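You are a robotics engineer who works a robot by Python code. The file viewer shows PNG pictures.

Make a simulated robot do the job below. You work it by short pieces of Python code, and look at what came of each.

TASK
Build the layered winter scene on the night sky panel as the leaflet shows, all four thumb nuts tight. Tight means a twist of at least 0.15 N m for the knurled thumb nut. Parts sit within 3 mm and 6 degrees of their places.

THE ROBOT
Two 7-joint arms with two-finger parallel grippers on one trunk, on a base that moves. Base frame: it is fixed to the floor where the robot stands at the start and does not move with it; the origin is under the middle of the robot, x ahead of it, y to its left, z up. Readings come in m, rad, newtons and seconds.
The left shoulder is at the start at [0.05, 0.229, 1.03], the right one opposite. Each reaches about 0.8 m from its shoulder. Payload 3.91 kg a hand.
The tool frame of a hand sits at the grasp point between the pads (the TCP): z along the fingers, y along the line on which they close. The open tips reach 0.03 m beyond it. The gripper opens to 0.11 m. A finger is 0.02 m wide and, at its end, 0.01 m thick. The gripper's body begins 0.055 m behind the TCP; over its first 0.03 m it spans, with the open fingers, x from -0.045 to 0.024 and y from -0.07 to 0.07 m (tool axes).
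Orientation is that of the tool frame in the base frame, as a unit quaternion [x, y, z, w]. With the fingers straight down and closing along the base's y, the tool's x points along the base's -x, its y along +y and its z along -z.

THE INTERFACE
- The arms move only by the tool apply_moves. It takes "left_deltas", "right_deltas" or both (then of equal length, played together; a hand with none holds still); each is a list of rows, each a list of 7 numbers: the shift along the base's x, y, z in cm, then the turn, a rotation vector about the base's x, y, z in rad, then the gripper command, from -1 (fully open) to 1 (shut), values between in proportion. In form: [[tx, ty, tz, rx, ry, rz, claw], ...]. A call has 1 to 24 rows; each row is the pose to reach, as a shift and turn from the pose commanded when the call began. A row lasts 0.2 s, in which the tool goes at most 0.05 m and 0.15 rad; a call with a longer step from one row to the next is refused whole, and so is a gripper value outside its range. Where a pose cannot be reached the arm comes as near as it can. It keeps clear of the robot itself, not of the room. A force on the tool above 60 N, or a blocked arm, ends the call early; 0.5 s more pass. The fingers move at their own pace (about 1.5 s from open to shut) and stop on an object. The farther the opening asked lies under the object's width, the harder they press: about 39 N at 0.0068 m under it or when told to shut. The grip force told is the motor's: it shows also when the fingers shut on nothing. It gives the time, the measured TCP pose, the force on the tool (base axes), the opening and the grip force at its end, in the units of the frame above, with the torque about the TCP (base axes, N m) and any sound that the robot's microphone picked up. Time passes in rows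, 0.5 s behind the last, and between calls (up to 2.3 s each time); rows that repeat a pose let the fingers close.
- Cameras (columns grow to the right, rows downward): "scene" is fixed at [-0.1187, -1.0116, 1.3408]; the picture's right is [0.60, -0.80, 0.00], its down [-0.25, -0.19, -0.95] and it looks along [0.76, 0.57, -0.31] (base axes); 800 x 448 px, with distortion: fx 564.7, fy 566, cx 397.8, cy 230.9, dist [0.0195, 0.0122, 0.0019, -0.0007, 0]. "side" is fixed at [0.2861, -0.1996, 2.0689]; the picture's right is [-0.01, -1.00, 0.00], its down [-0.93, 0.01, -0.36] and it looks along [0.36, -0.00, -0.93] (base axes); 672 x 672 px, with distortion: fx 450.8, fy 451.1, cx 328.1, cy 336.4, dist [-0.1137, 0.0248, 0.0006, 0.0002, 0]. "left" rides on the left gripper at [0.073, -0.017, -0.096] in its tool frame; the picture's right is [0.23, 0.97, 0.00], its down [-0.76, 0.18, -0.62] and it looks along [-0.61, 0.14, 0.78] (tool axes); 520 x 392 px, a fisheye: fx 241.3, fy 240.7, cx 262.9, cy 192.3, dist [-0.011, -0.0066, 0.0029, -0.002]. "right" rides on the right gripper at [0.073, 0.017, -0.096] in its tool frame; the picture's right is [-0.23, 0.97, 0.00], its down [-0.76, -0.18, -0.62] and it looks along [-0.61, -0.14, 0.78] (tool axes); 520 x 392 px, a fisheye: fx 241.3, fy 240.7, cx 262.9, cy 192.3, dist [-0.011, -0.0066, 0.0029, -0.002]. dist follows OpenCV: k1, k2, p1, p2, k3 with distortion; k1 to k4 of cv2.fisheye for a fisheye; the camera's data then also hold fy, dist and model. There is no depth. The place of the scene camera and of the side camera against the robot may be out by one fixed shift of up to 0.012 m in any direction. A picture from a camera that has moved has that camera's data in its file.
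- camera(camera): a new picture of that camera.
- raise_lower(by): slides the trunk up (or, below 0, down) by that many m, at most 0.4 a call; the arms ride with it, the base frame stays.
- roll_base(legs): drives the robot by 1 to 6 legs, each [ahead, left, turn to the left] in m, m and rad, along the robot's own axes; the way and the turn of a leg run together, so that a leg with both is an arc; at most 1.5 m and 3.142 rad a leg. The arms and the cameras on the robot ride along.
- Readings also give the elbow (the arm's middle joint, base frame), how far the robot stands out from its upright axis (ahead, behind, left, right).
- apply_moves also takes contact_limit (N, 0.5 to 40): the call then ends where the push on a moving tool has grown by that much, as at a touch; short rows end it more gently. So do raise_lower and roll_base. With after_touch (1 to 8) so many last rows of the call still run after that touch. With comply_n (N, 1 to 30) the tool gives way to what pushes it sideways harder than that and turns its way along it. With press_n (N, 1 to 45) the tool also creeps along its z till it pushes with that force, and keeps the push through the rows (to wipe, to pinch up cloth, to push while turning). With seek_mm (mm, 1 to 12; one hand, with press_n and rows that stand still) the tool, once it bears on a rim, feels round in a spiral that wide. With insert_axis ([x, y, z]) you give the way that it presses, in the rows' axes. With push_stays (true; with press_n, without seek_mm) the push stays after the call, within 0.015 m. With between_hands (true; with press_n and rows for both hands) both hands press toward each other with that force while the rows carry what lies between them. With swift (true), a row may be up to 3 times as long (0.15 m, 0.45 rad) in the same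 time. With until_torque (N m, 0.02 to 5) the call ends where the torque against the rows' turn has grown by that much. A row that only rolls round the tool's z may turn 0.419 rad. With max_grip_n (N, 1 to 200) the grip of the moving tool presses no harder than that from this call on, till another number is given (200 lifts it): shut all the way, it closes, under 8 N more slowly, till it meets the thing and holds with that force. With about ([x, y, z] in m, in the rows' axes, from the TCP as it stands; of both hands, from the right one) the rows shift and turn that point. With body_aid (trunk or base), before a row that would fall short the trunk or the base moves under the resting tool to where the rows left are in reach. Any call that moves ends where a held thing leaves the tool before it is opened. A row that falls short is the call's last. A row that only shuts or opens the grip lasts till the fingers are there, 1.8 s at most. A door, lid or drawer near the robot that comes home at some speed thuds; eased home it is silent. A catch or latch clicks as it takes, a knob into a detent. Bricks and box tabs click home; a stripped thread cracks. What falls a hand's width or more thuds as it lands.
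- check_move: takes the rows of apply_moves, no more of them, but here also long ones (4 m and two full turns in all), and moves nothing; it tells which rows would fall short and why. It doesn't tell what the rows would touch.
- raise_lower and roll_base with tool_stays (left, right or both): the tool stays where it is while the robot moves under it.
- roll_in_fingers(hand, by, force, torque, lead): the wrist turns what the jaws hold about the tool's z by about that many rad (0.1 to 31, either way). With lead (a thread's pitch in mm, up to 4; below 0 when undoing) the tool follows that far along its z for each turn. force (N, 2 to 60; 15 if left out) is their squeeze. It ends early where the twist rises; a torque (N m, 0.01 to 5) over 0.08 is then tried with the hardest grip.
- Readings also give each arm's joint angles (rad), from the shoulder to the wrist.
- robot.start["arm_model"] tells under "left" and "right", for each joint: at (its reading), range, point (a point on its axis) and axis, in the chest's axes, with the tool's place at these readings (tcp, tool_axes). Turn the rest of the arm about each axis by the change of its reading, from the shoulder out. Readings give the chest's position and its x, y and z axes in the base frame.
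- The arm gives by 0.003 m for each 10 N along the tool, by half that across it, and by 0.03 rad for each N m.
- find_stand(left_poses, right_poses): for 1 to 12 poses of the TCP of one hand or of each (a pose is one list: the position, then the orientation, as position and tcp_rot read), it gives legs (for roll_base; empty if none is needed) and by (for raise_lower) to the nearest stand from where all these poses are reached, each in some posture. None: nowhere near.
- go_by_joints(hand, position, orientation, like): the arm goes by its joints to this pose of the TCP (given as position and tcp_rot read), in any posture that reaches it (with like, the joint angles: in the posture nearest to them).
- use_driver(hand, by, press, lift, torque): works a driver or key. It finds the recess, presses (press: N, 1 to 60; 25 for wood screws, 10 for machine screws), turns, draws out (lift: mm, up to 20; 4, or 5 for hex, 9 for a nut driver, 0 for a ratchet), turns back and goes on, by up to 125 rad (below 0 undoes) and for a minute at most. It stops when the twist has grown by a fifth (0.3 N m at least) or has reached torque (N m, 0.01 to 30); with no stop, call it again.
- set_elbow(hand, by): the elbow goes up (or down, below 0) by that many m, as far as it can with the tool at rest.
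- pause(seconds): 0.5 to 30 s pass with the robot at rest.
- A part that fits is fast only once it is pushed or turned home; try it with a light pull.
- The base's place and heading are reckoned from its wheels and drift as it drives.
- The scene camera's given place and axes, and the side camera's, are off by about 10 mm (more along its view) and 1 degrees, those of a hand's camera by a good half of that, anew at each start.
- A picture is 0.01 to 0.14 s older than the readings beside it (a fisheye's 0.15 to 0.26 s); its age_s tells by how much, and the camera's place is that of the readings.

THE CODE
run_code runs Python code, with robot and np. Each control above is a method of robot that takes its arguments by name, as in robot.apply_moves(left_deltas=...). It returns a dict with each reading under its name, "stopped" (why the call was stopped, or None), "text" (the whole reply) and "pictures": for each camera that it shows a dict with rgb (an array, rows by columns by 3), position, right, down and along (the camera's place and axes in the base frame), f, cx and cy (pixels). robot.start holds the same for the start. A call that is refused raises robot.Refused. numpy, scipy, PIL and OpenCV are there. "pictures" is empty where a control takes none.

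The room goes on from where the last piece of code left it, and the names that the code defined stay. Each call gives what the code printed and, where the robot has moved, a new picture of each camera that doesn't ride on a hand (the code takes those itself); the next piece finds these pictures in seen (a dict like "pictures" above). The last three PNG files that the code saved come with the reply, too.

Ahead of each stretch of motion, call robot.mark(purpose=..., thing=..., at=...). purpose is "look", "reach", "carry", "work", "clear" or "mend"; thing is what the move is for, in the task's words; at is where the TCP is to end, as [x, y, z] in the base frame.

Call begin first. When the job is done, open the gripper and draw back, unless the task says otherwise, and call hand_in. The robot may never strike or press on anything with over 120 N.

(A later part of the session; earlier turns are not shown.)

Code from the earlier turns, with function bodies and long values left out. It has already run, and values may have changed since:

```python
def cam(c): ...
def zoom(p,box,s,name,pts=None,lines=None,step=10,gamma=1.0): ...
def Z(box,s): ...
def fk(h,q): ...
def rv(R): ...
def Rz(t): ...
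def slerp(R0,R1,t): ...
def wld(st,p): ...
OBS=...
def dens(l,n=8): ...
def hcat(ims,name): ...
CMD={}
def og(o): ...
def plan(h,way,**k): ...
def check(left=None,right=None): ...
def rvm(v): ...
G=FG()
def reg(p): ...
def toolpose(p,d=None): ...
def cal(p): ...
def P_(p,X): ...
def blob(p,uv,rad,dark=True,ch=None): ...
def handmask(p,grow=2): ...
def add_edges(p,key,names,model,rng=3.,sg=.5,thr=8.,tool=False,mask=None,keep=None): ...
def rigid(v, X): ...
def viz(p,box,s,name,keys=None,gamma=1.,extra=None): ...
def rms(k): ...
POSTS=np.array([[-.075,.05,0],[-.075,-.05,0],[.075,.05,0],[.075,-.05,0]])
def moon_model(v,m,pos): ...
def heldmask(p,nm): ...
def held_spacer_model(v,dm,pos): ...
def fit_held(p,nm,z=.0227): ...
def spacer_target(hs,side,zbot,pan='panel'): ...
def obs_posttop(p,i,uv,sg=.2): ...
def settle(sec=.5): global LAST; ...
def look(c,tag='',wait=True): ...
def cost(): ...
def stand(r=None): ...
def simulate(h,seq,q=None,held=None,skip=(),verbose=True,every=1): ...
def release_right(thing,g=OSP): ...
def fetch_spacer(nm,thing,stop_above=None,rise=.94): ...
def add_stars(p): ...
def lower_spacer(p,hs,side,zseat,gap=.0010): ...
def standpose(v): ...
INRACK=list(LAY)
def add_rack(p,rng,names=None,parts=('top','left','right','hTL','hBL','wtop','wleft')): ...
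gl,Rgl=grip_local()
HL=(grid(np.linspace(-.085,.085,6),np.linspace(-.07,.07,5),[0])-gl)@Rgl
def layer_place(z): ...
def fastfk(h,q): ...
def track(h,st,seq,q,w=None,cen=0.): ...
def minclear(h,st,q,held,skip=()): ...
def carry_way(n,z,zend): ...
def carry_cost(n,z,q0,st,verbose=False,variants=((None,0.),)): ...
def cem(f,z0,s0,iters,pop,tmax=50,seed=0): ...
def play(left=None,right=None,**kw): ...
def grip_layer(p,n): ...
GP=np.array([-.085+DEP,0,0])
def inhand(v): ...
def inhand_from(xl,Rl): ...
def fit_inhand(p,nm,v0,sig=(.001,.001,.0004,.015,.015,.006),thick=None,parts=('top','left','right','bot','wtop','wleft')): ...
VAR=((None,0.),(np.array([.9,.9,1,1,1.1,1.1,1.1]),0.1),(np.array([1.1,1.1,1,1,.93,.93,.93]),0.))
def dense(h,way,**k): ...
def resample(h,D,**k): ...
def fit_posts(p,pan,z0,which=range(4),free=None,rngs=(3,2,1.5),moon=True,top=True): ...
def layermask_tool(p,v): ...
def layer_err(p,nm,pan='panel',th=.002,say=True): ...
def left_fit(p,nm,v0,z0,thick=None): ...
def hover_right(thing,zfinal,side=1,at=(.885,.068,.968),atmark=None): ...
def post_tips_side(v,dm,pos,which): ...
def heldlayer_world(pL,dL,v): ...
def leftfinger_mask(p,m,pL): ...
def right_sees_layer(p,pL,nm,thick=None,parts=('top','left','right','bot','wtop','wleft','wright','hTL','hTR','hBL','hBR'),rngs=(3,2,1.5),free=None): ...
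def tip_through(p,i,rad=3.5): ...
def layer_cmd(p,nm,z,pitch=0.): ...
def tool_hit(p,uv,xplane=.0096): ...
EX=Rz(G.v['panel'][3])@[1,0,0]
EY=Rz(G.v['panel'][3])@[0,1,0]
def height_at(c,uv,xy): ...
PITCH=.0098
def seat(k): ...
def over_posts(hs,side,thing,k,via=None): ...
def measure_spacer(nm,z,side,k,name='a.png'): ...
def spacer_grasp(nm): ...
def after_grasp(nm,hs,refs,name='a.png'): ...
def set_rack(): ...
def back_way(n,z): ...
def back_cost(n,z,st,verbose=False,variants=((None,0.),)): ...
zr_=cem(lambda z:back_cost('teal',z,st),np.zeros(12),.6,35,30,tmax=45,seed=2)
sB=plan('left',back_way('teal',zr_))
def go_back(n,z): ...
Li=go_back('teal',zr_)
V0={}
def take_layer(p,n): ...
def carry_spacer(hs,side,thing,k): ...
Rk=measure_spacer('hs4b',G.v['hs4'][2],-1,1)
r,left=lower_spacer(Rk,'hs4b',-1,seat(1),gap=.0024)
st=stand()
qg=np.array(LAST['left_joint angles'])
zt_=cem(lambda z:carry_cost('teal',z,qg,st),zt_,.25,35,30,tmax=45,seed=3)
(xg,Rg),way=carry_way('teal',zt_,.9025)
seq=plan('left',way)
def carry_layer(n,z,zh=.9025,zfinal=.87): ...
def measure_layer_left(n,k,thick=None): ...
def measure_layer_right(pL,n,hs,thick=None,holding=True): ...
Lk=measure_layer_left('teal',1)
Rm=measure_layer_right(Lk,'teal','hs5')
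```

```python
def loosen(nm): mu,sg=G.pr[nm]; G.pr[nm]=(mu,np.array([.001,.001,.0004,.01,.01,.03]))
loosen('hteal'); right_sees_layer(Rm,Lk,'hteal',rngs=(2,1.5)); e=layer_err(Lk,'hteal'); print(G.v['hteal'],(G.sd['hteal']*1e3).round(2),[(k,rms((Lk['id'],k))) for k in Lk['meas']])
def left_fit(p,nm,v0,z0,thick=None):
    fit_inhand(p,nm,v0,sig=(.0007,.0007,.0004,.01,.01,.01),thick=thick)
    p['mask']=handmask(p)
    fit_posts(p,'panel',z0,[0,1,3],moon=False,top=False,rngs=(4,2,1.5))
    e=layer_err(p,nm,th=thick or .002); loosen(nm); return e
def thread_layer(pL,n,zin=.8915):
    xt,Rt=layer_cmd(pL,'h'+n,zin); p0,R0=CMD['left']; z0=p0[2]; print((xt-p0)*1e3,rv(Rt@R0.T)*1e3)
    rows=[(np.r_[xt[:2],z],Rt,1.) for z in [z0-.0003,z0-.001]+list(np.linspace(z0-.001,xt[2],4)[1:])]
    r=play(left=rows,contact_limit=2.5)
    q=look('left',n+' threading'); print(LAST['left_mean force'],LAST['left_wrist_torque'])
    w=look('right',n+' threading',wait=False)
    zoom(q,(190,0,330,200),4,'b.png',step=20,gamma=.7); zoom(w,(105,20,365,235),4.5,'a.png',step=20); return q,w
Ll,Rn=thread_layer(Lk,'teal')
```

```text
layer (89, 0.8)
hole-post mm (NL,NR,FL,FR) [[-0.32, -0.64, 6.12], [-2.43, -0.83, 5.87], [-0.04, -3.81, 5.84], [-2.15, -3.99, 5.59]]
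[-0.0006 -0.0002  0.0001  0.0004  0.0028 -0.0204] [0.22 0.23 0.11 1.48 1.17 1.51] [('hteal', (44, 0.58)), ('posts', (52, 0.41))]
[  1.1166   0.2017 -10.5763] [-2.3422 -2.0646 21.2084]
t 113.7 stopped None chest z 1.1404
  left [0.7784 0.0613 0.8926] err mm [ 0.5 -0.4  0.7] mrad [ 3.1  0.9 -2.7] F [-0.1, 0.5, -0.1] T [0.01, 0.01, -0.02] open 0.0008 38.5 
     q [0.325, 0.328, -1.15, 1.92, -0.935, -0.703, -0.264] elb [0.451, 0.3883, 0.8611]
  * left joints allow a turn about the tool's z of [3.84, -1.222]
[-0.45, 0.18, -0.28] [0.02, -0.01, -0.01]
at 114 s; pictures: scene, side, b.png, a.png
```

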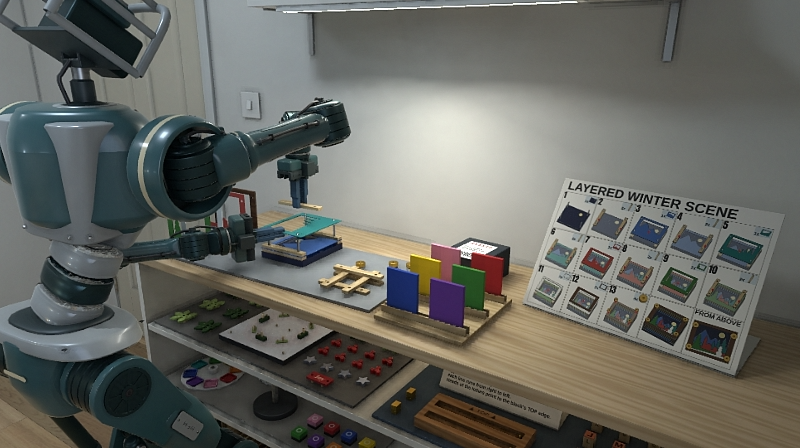

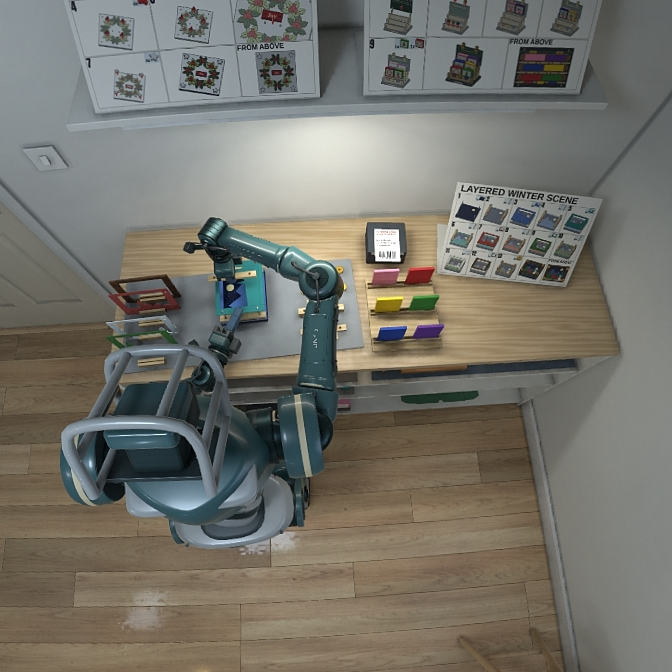

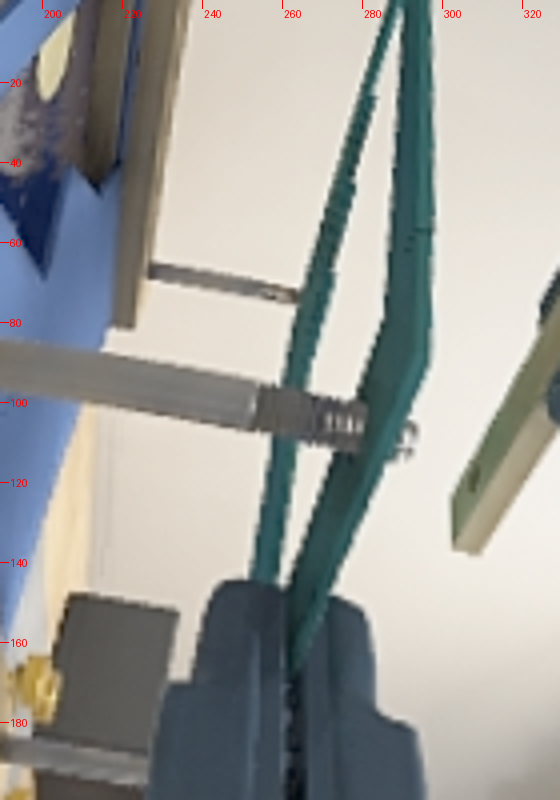

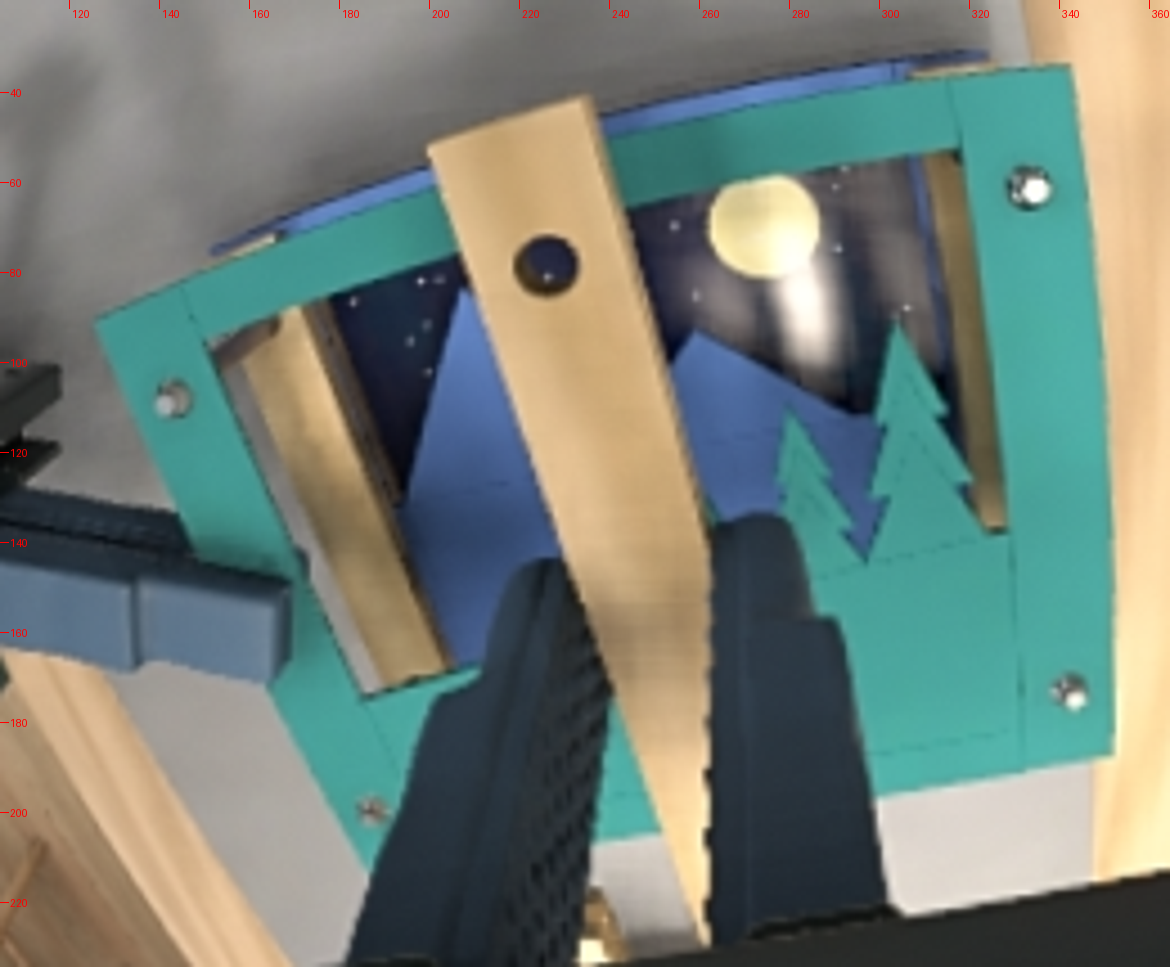

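```python
def left_heights(p,k):
    pass
def lower_layer(zg,pitch):
    p0,R0=CMD['left']; g0=p0+R0@(Rgl.T@(GP-gl)); rows=[]
    n=max(3,int((g0[2]-zg)/.007)+1)
    for t in np.linspace(0,1,n+1)[1:]:
        Rr=rvm(EY*pitch*t); g=np.r_[g0[:2]+EX[:2]*.075*(1-np.cos(pitch*t)),g0[2]+(zg-g0[2])*t]; rows.append((g+Rr@(p0-g0),Rr@R0,1.))
    r=play(left=rows,contact_limit=3); return r
r=lower_layer(.8662,.061)
Lm=look('left','teal low'); print(LAST['left_mean force'],LAST['left_wrist_torque'])
S=cam('scene'); zoom(S,(190,185,350,285),8,'a.png'); zoom(Lm,(130,0,370,230),4,'b.png',step=20,gamma=.8)
```

```text
t 115.5 stopped None chest z 1.1404
  left [0.7769 0.0602 0.8674] err mm [-1.2 -1.5 -0.3] mrad [ 2.7 -2.5 -2.1] F [0.4, -0.7, -0.8] T [0.01, 0.01, -0.01] open 0.0008 38.4 
     q [0.304, 0.325, -1.148, 1.88, -0.922, -0.688, -0.239] elb [0.4442, 0.3888, 0.8565]
  * left joints allow a turn about the tool's z of [3.84, -1.047]
[0.22, 0.16, -0.16] [-0.01, 0.02, 0.01]
at 116 s; pictures: scene, side, a.png, b.png
```

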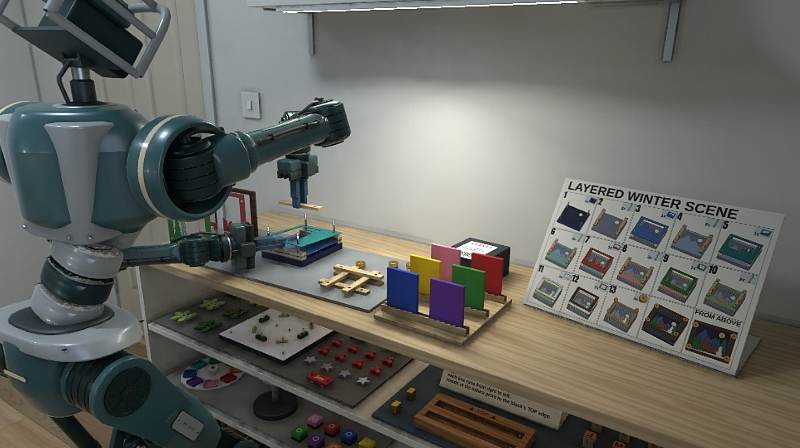

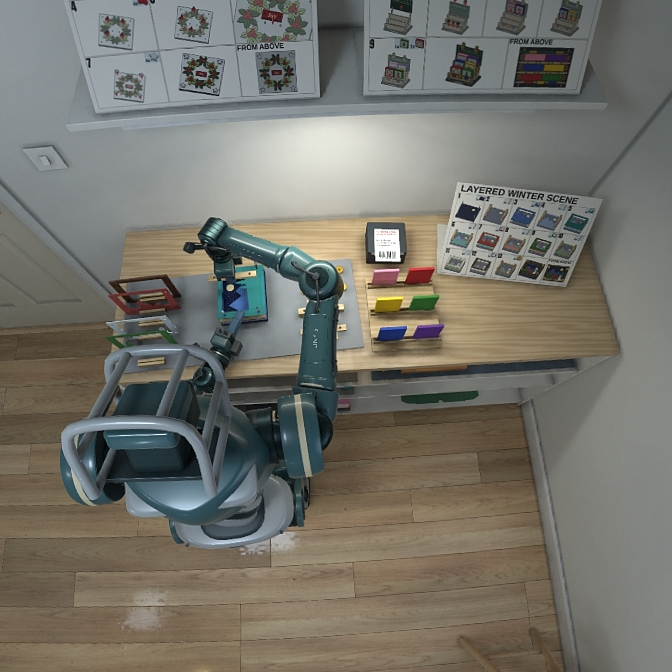

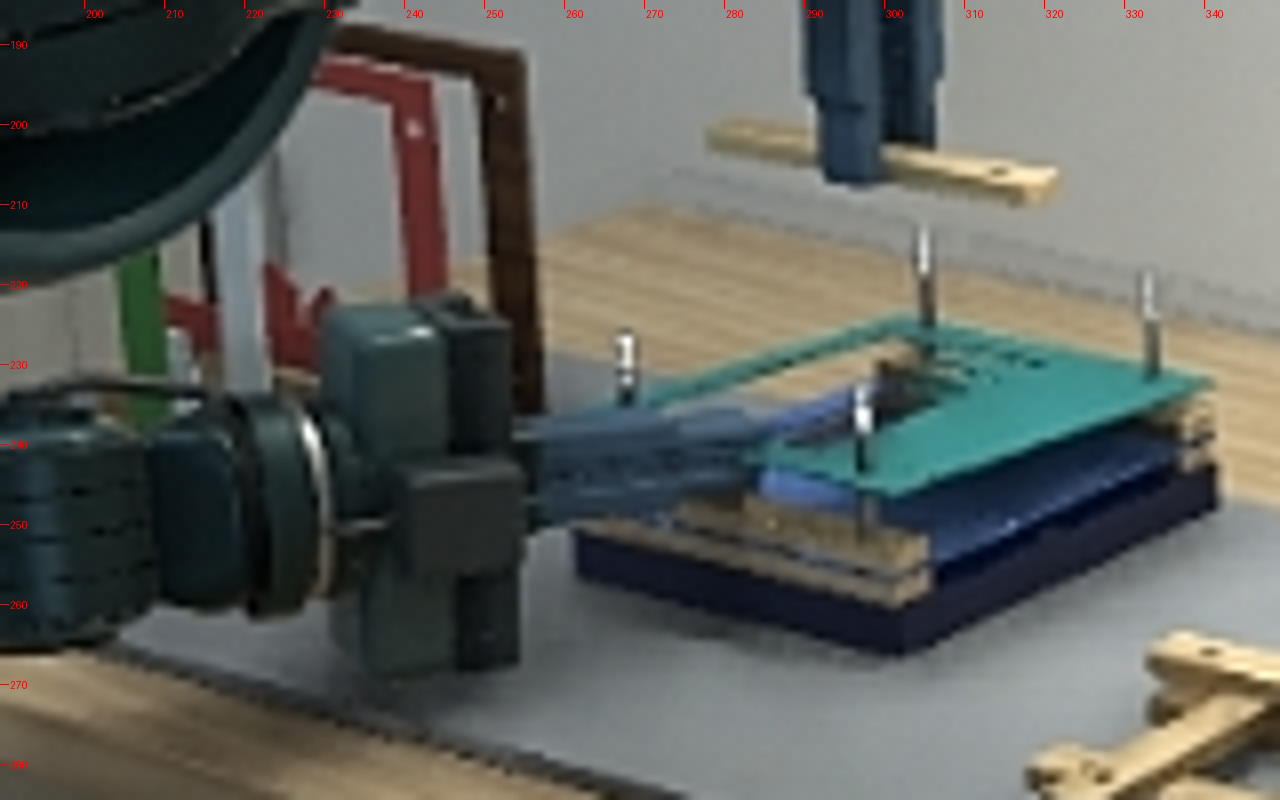

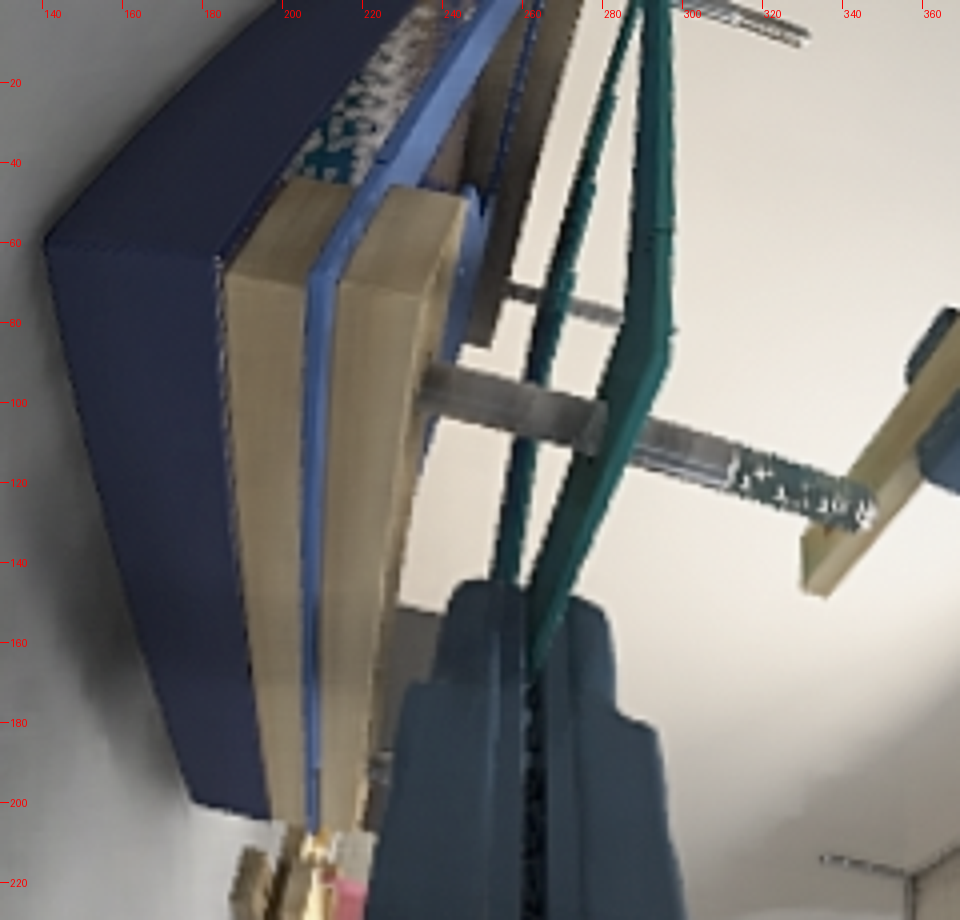

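```python
Lm['mask']=handmask(Lm); fit_posts(Lm,'panel',.022,[0,3],moon=False,top=False); c=cal(Lm); z4=Z((130,0),4); pv=G.v['panel']
for n,uv,l in [('mat',(45,245),(-.085,.07)),('panel top',(220,258),(-.085,.07)),('sp1 bot',(226,276),(-.084,.068)),('sp1 top',(306,286),(-.084,.068)),('blue top',(328,270),(-.085,.07)),('sp2 bot',(340,282),(-.084,.068)),('sp2 top',(425,295),(-.084,.068)),('tip NL',(876,516),(-.076,.0515))]:
    print(n,height_at(c,z4(*uv),rigid(pv,np.r_[l,0])[:2]))
def release_layer(n,opening,rise=0.):
    p0,R0=CMD['left']; pe=p0-EX*.027+[0,0,rise]; g=og(opening)
    robot.mark(purpose='clear',thing=n+' layer',at=[float(v) for v in pe])
    p1=p0+[0,0,rise]
    r=play(left=[(p1,R0,g)]*2+[(p1+(pe-p1)*t,R0,g) for t in(.15,.4,.7,.92,1)])
    q=look('left',n+' seated'); print(LAST['left_mean force'])
    S=cam('scene'); zoom(S,(210,195,350,280),8,'a.png'); zoom(q,(130,0,370,230),4,'b.png',step=20,gamma=.8); return q
Ln=release_layer('teal',.012)
```

```text
[('posts', (30, 0.52))] tool-cmd mm [-0.29 -0.49 -0.27]
mat (np.float64(0.8121), np.float64(0.6))
panel top (np.float64(0.8291), np.float64(0.0))
sp1 bot (np.float64(0.8293), np.float64(0.5))
sp1 top (np.float64(0.8365), np.float64(0.3))
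blue top (np.float64(0.8385), np.float64(0.5))
sp2 bot (np.float64(0.8393), np.float64(0.6))
sp2 top (np.float64(0.8466), np.float64(1.0))
tip NL (np.float64(0.8966), np.float64(0.4))
t 118.0 stopped None chest z 1.1404
  left [0.7498 0.0583 0.8675] err mm [-1.5 -0.8 -0.2] mrad [ 2.7 -2.5 -2.1] F [-0.6, -0.3, -0.1] T [0.01, 0.02, -0.02] open 0.0115 0.0 
     q [0.244, 0.339, -1.168, 1.943, -0.967, -0.721, -0.253] elb [0.4259, 0.3912, 0.8528]
  * left joints allow a turn about the tool's z of [3.84, -1.047]
[0.22, 0.09, 0.44]
at 118 s; pictures: scene, side, a.png, b.png
```

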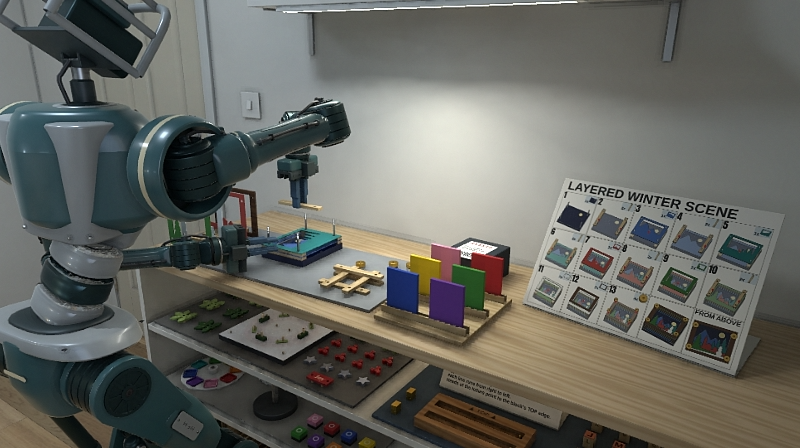

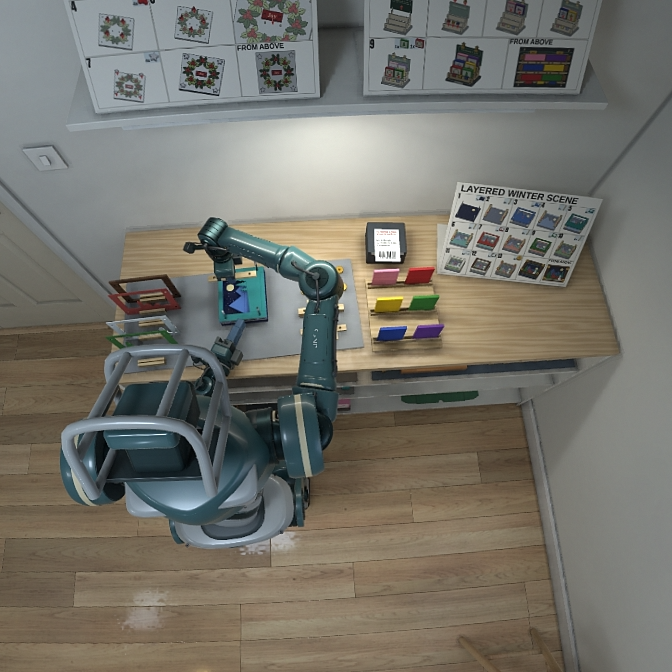

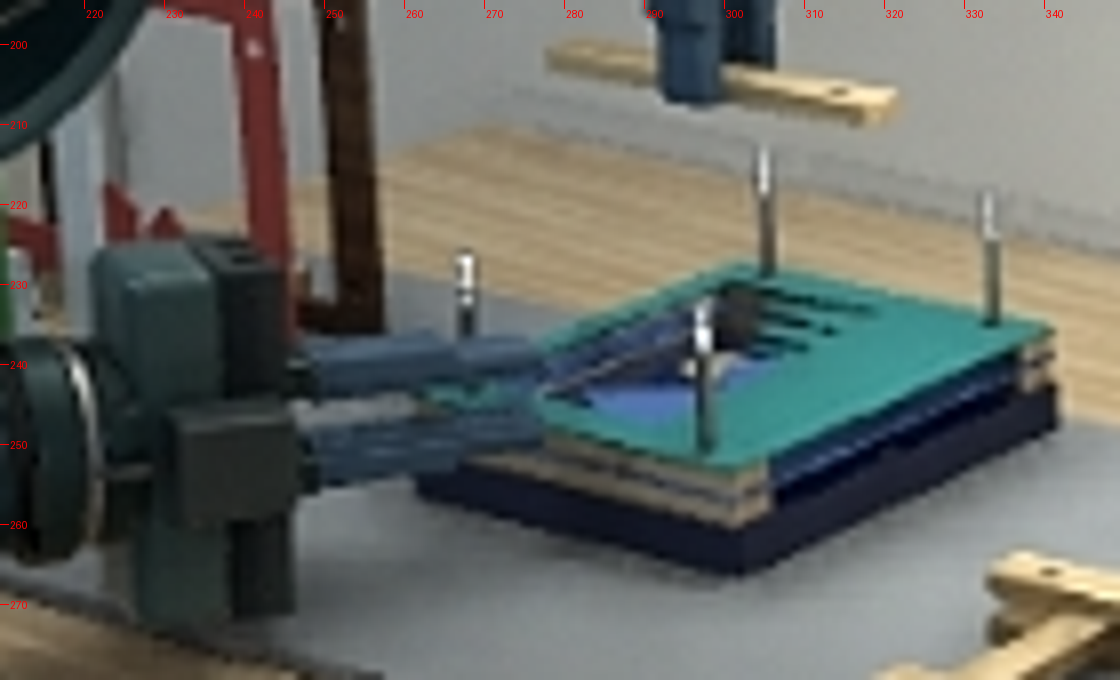

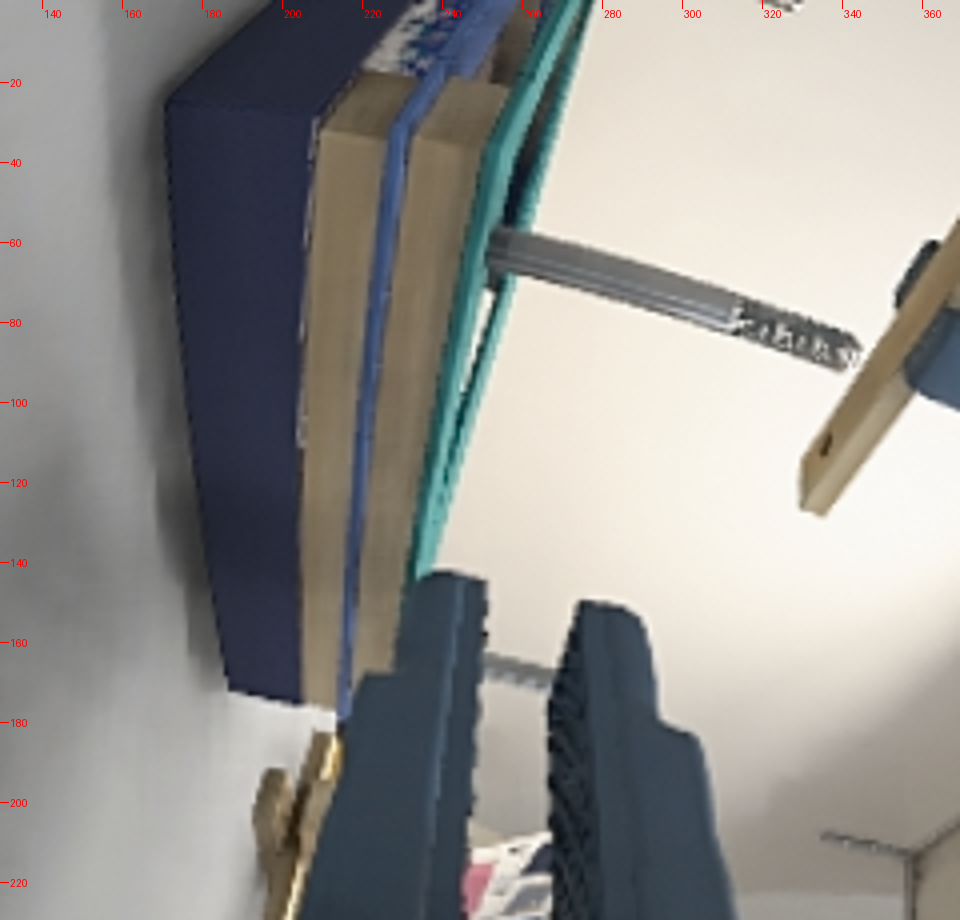

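```python
PITCH=.010
over_posts('hs5o',1,'fifth spacer onto the far posts',2)
Ro=measure_spacer('hs5c',G.v['hs5'][2],1,2)
```

```text
t 119.7 stopped None chest z 1.1404
  right [0.9514 0.0649 0.9306] err mm [-0.3  0.1 -0.6] mrad [-4.2 -1.6  3.4] F [0.2, 0.1, -0.1] T [0.01, -0.01, -0.01] open 0.0171 18.6 
     q [1.639, 0.133, -1.827, 0.833, -1.356, 1.436, -0.852] elb [0.734, -0.1396, 1.1583]
  * right joints allow a turn about the tool's z of [3.84, -2.094]
hs5c [-0.0006 -0.      0.0237 -0.003   0.001 ] [0.1 0.1 0.4 2.3 3.9] (28, 0.68)
[('hs5c', (28, 0.68)), ('posts', (39, 1.03))] tool-cmd mm [ 0.76  0.63 -0.19]
stars 21 sd [0.16 0.16 0.3  1.06 1.1  0.8 ] posts (39, 1.13)
hole-post mm [[0.17, 0.71, 4.15], [0.66, 0.76, 4.33]]
pred tip [[229.1683  75.3997]]
at 120 s; pictures: scene, side, a.png
```

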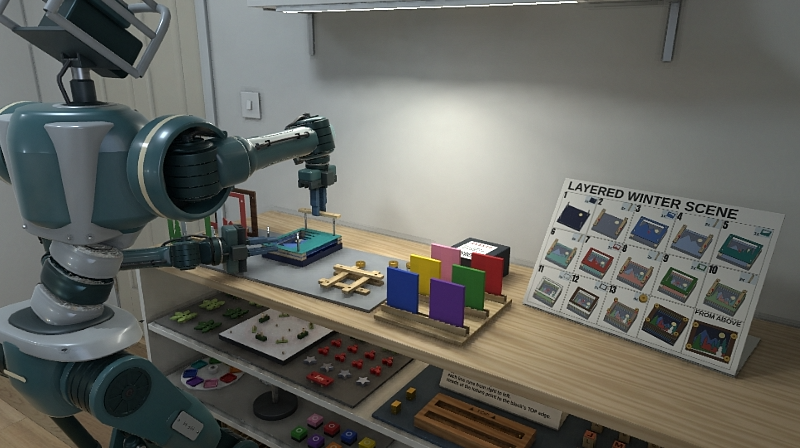

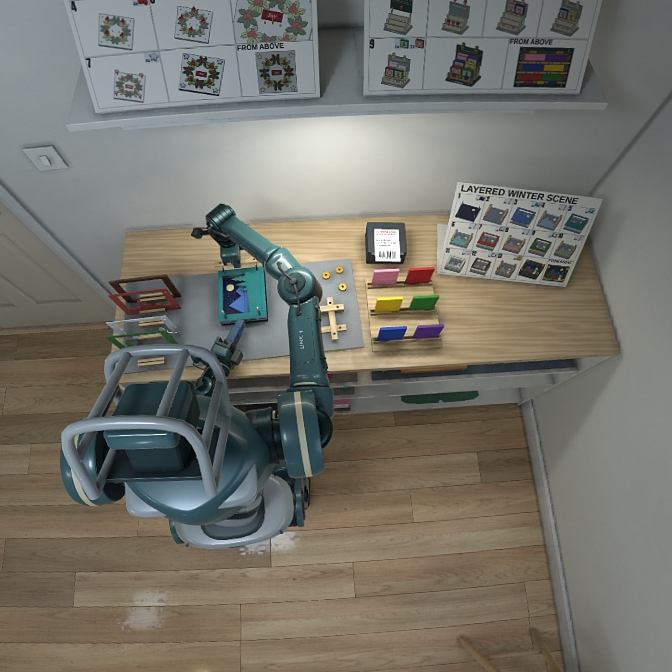

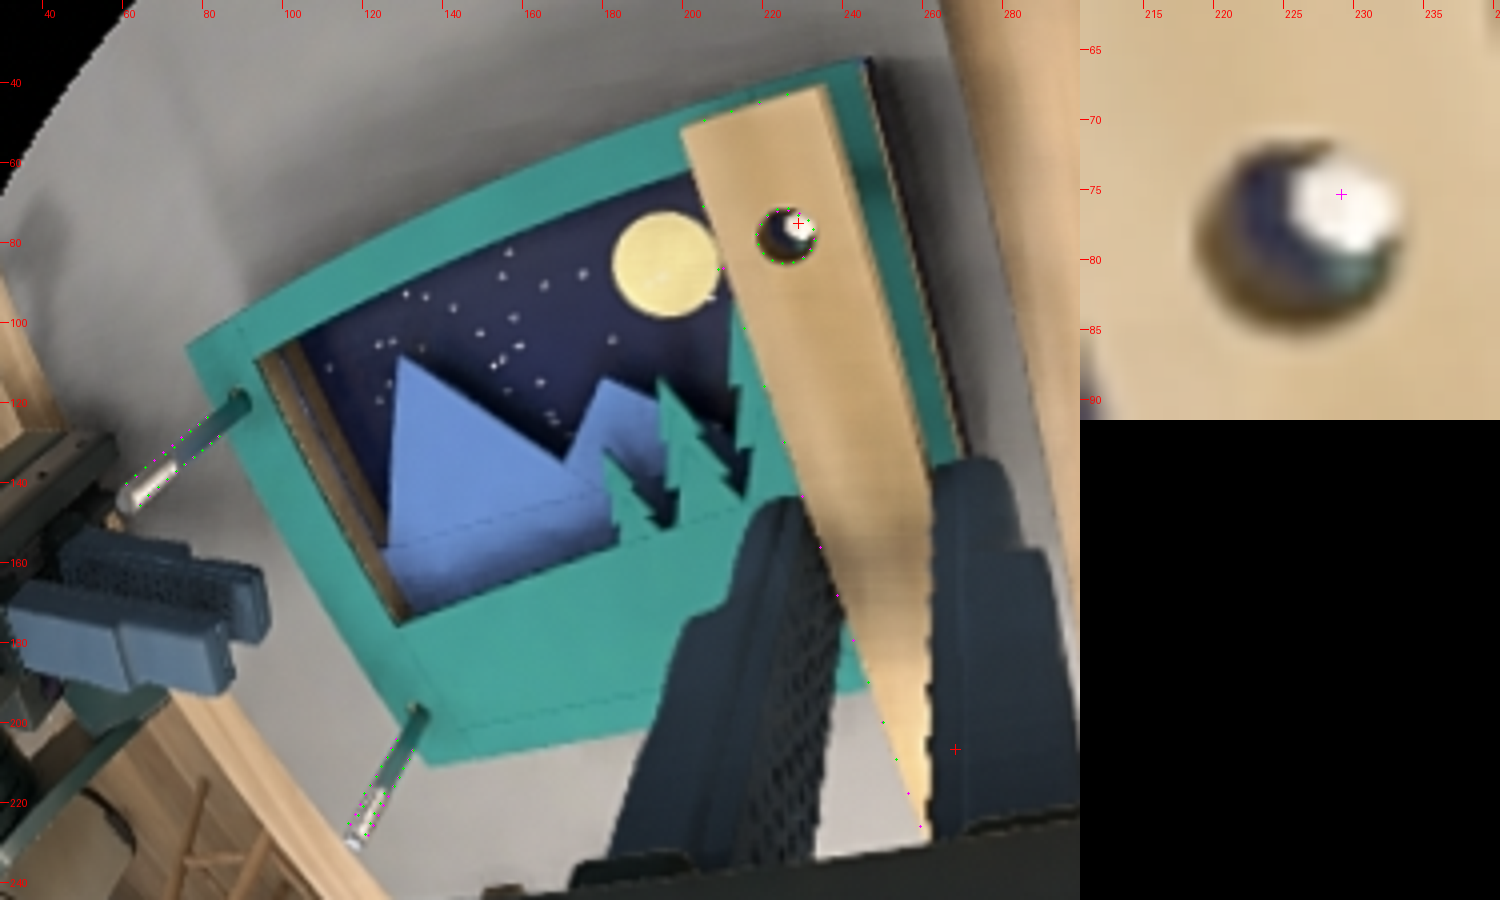

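```python
r,left=lower_spacer(Ro,'hs5c',1,seat(2),gap=.0022)
assert left<.003
release_right('fifth spacer')
fetch_spacer('s6','sixth spacer')
Rp_=after_grasp('s6','hs6',['s7','s8','s9'])
OBS['rhand']=(np.array([.83,-.16,1.0]),Rz(.11),np.array([.07,.08,.15]))
st=stand()
zr2=cem(lambda z:back_cost('red',z,st),zr_,.5,40,30,tmax=45,seed=2); print(zr2); back_cost('red',zr2,st,True,VAR)
sB=plan('left',back_way('red',zr2)); qs=simulate('left',sB,every=2); print(check(left=sB))
```

```text
t 122.4 stopped stopped in row 5 (right hand): the force on the tool changed by as much as was asked; the commanded pose now lies on the row's line, as far along as the tool got chest z 1.1404
  right [0.9524 0.0643 0.9048] err mm [0. 0. 0.] mrad [0. 0. 0.] F [0.8, -0.2, 0.6] T [0.05, -0.03, 0.03] open 0.0171 18.9 
     q [1.595, 0.124, -1.838, 0.813, -1.372, 1.4, -0.859] elb [0.7337, -0.1345, 1.1434]
  * right joints allow a turn about the tool's z of [3.84, -2.094]
  * stopped in row 5 (right hand) the force on the tool changed by as much as was asked; the commanded pose now lies on the row's line, as far along as the tool got
left to go mm 23.3
Traceback (most recent call last):
  File "code64", line 3, in <module>
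    assert left<.003
           ^^^^^^^^^
AssertionError
at 122 s; pictures: scene, side
```

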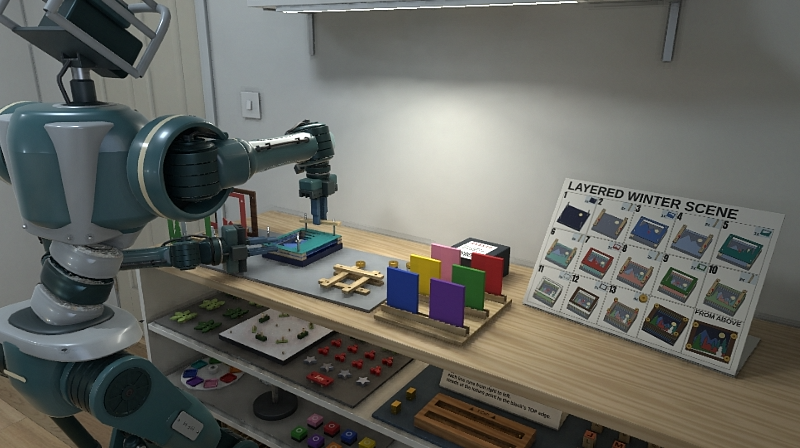

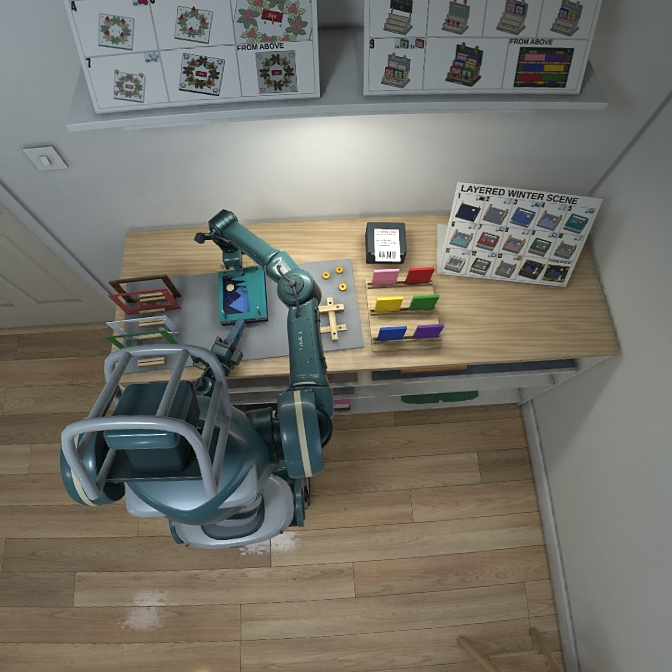

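```python
Rq=look('right','spacer 5 stopped'); print(LAST['right_mean force'],LAST['right_wrist_torque'])
Lo=look('left','spacer 5 stopped',wait=False)
zoom(Rq,(30,20,330,260),4,'a.png',step=20)
S=cam('scene'); hcat([zoom(S,(270,185,350,265),9,None),zoom(Lo,(250,0,370,100),7,None,step=20)],'b.png')
```

```text
[0.01, 0.53, -0.04] [0.02, 0.02, -0.06]
at 123 s; pictures: scene, side, a.png, b.png
```

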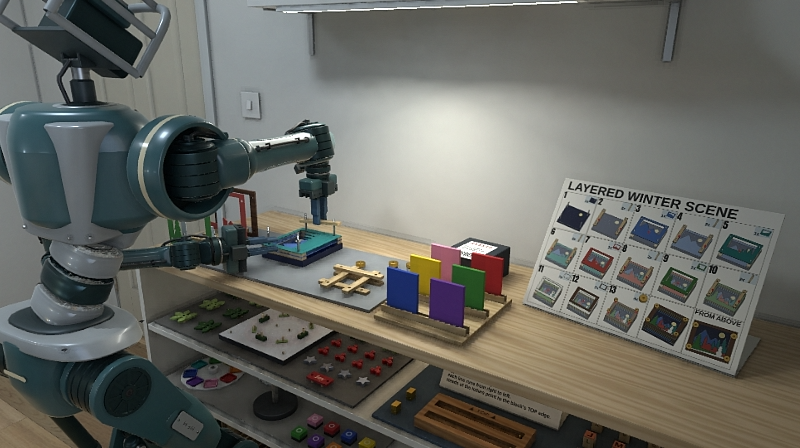

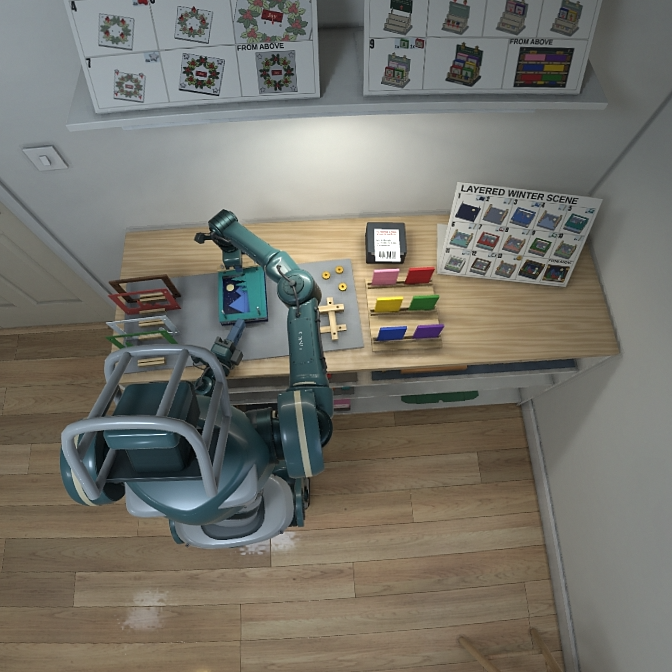

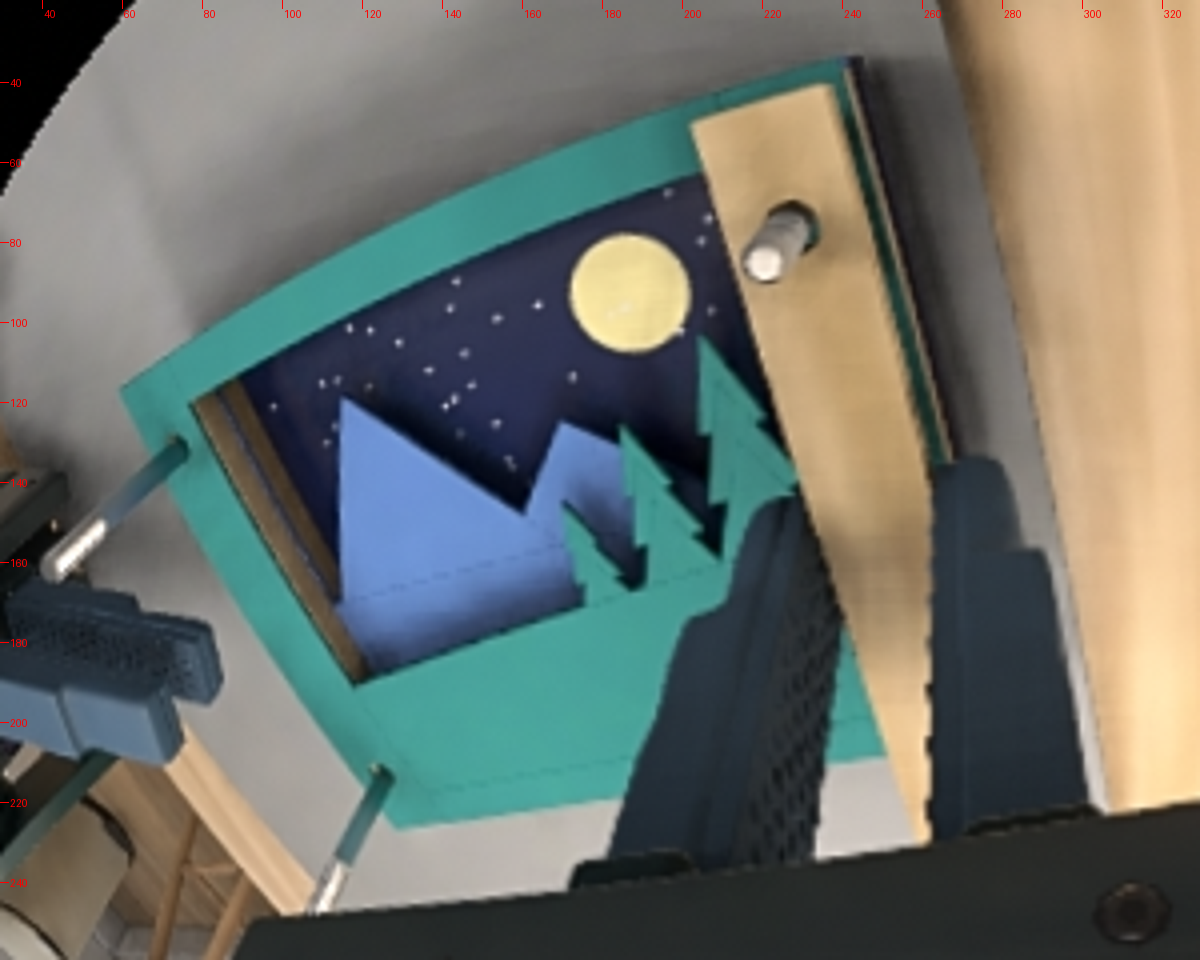

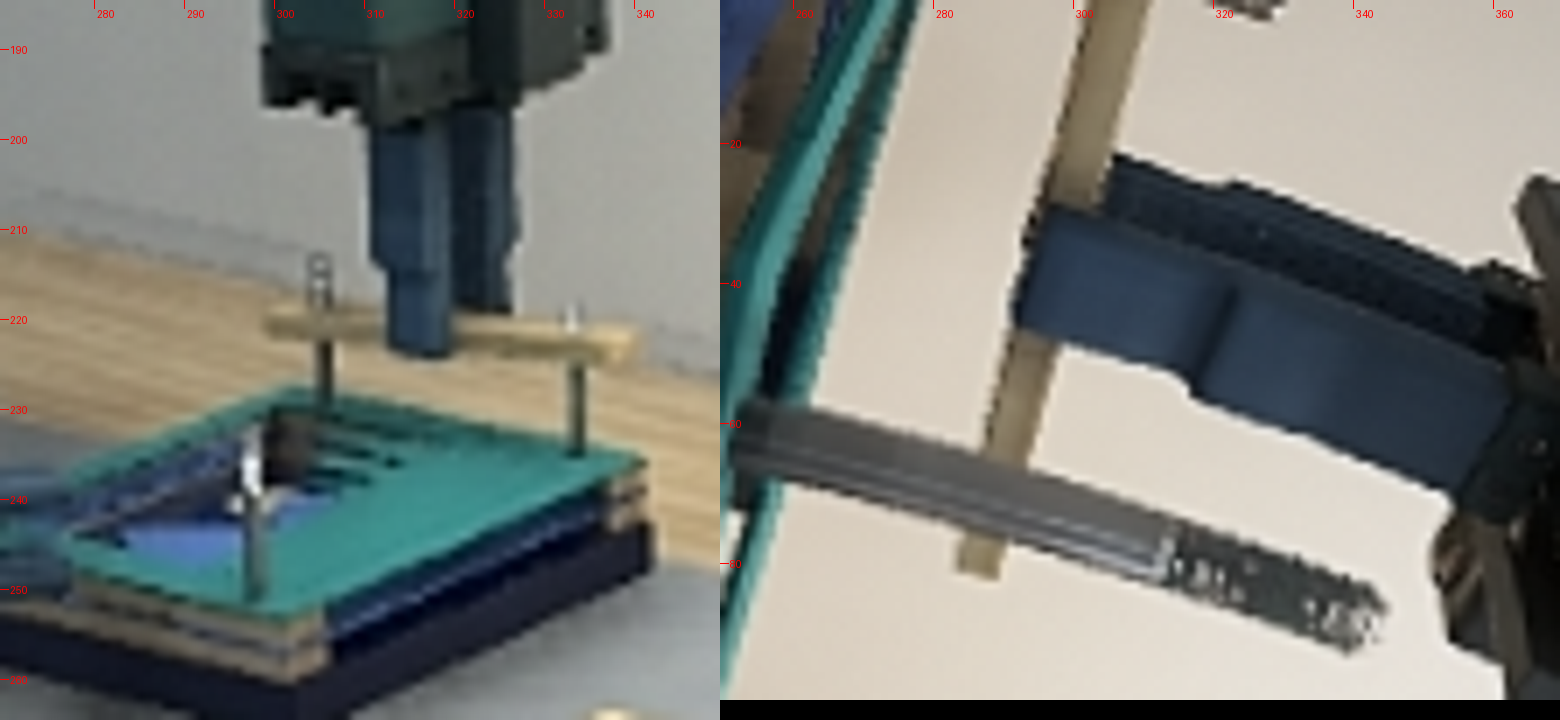

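```python
nm='hs5t'; G.var(nm,[0,0,.0237,0,-.09],[.003,.0006,.001,.01,.2])
for rng in(4,2,1.5):
    add_edges(Rq,nm,[nm,'spdim'],held_spacer_model,rng,tool=True); G.solve(free=[nm],it=4)
print(G.v[nm],G.sd[nm]*1e3,rms((Rq['id'],nm)))
G.pr[Rq['pn']]=(np.zeros(6),np.array([.001]*3+[.002]*3)); Rq['mask']=heldmask(Rq,nm)
fit_posts(Rq,'panel',.032,[0,1],moon=False,top=False); print(add_stars(Rq)); G.solve(free=[Rq['pn']],it=3); add_stars(Rq)
obs_posttop(Rq,2,blob(Rq,(220.3,85),5.5,False),.4); G.solve(free=[Rq['pn']],it=3); print('tool-cmd',toolpose(Rq)[0]-CMD['right'][0],G.res((Rq['id'],'top2')))
# tilt seen from the scene camera: the spacer's long lower edge
Sc=dict(S); Sc.update(cam='scene',id=-4); reg(Sc)
def sp_world(v):
    x,R=toolpose(Rq); return lambda X:(np.array(X)@(Rz(v[3])@rvm([0,v[4],0])).T+v[:3])@R.T+x
for pit in(G.v[nm][4],-.06,-.12):
    v=G.v[nm].copy(); v[4]=pit; W=sp_world(v); print(pit,((P_(Sc,W([[.068,-.009,0],[-.068,-.009,0],[.068,-.009,.008],[-.068,-.009,.008]]))+.5-[270,185])*9).round().tolist())
W=sp_world(G.v[nm]); Hm=W([[.05,0,.004],[-.05,0,.004]]); print('holes-posts',(Hm-rigid(G.v['panel'],POSTS[2:]+[0,0,G.v['pdim'][2]]))*1e3)
Lo['mask']=handmask(Lo); fit_posts(Lo,'panel',.024,[0,1],moon=False,top=False)
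box=[W(dens(np.array([[.068,-.009,0],[-.068,-.009,0],[-.068,-.009,.008],[.068,-.009,.008],[.068,-.009,0]])))]
hcat([zoom(Sc,(290,205,345,235),14,None,lines=[P_(Sc,b) for b in box]),zoom(Lo,(270,0,330,90),8,None,step=20,lines=[P_(Lo,b) for b in box])],'a.png')
```

```text
[-0.0001 -0.0002  0.0237 -0.0048 -0.1085] [ 0.1329  0.2367  0.852   5.4318 21.006 ] (26, 0.92)
[('hs5t', (26, 0.92)), ('posts', (35, 0.78))] tool-cmd mm [0.15 0.06 0.13]
20
tool-cmd [-0.0001  0.0005  0.0003] [-0.6621 -1.1759]
-0.10846227848634139 [[259.0, 317.0], [604.0, 337.0], [262.0, 342.0], [607.0, 363.0]]
-0.06 [[258.0, 307.0], [605.0, 348.0], [260.0, 332.0], [607.0, 373.0]]
-0.12 [[259.0, 320.0], [604.0, 335.0], [263.0, 344.0], [607.0, 360.0]]
holes-posts [[  0.2907  -0.4571 -23.2372]
 [  0.7915   0.2427 -11.8909]]
[('posts', (24, 0.58))] tool-cmd mm [-1.19 -0.32  0.3 ]
at 123 s; pictures: a.png
```

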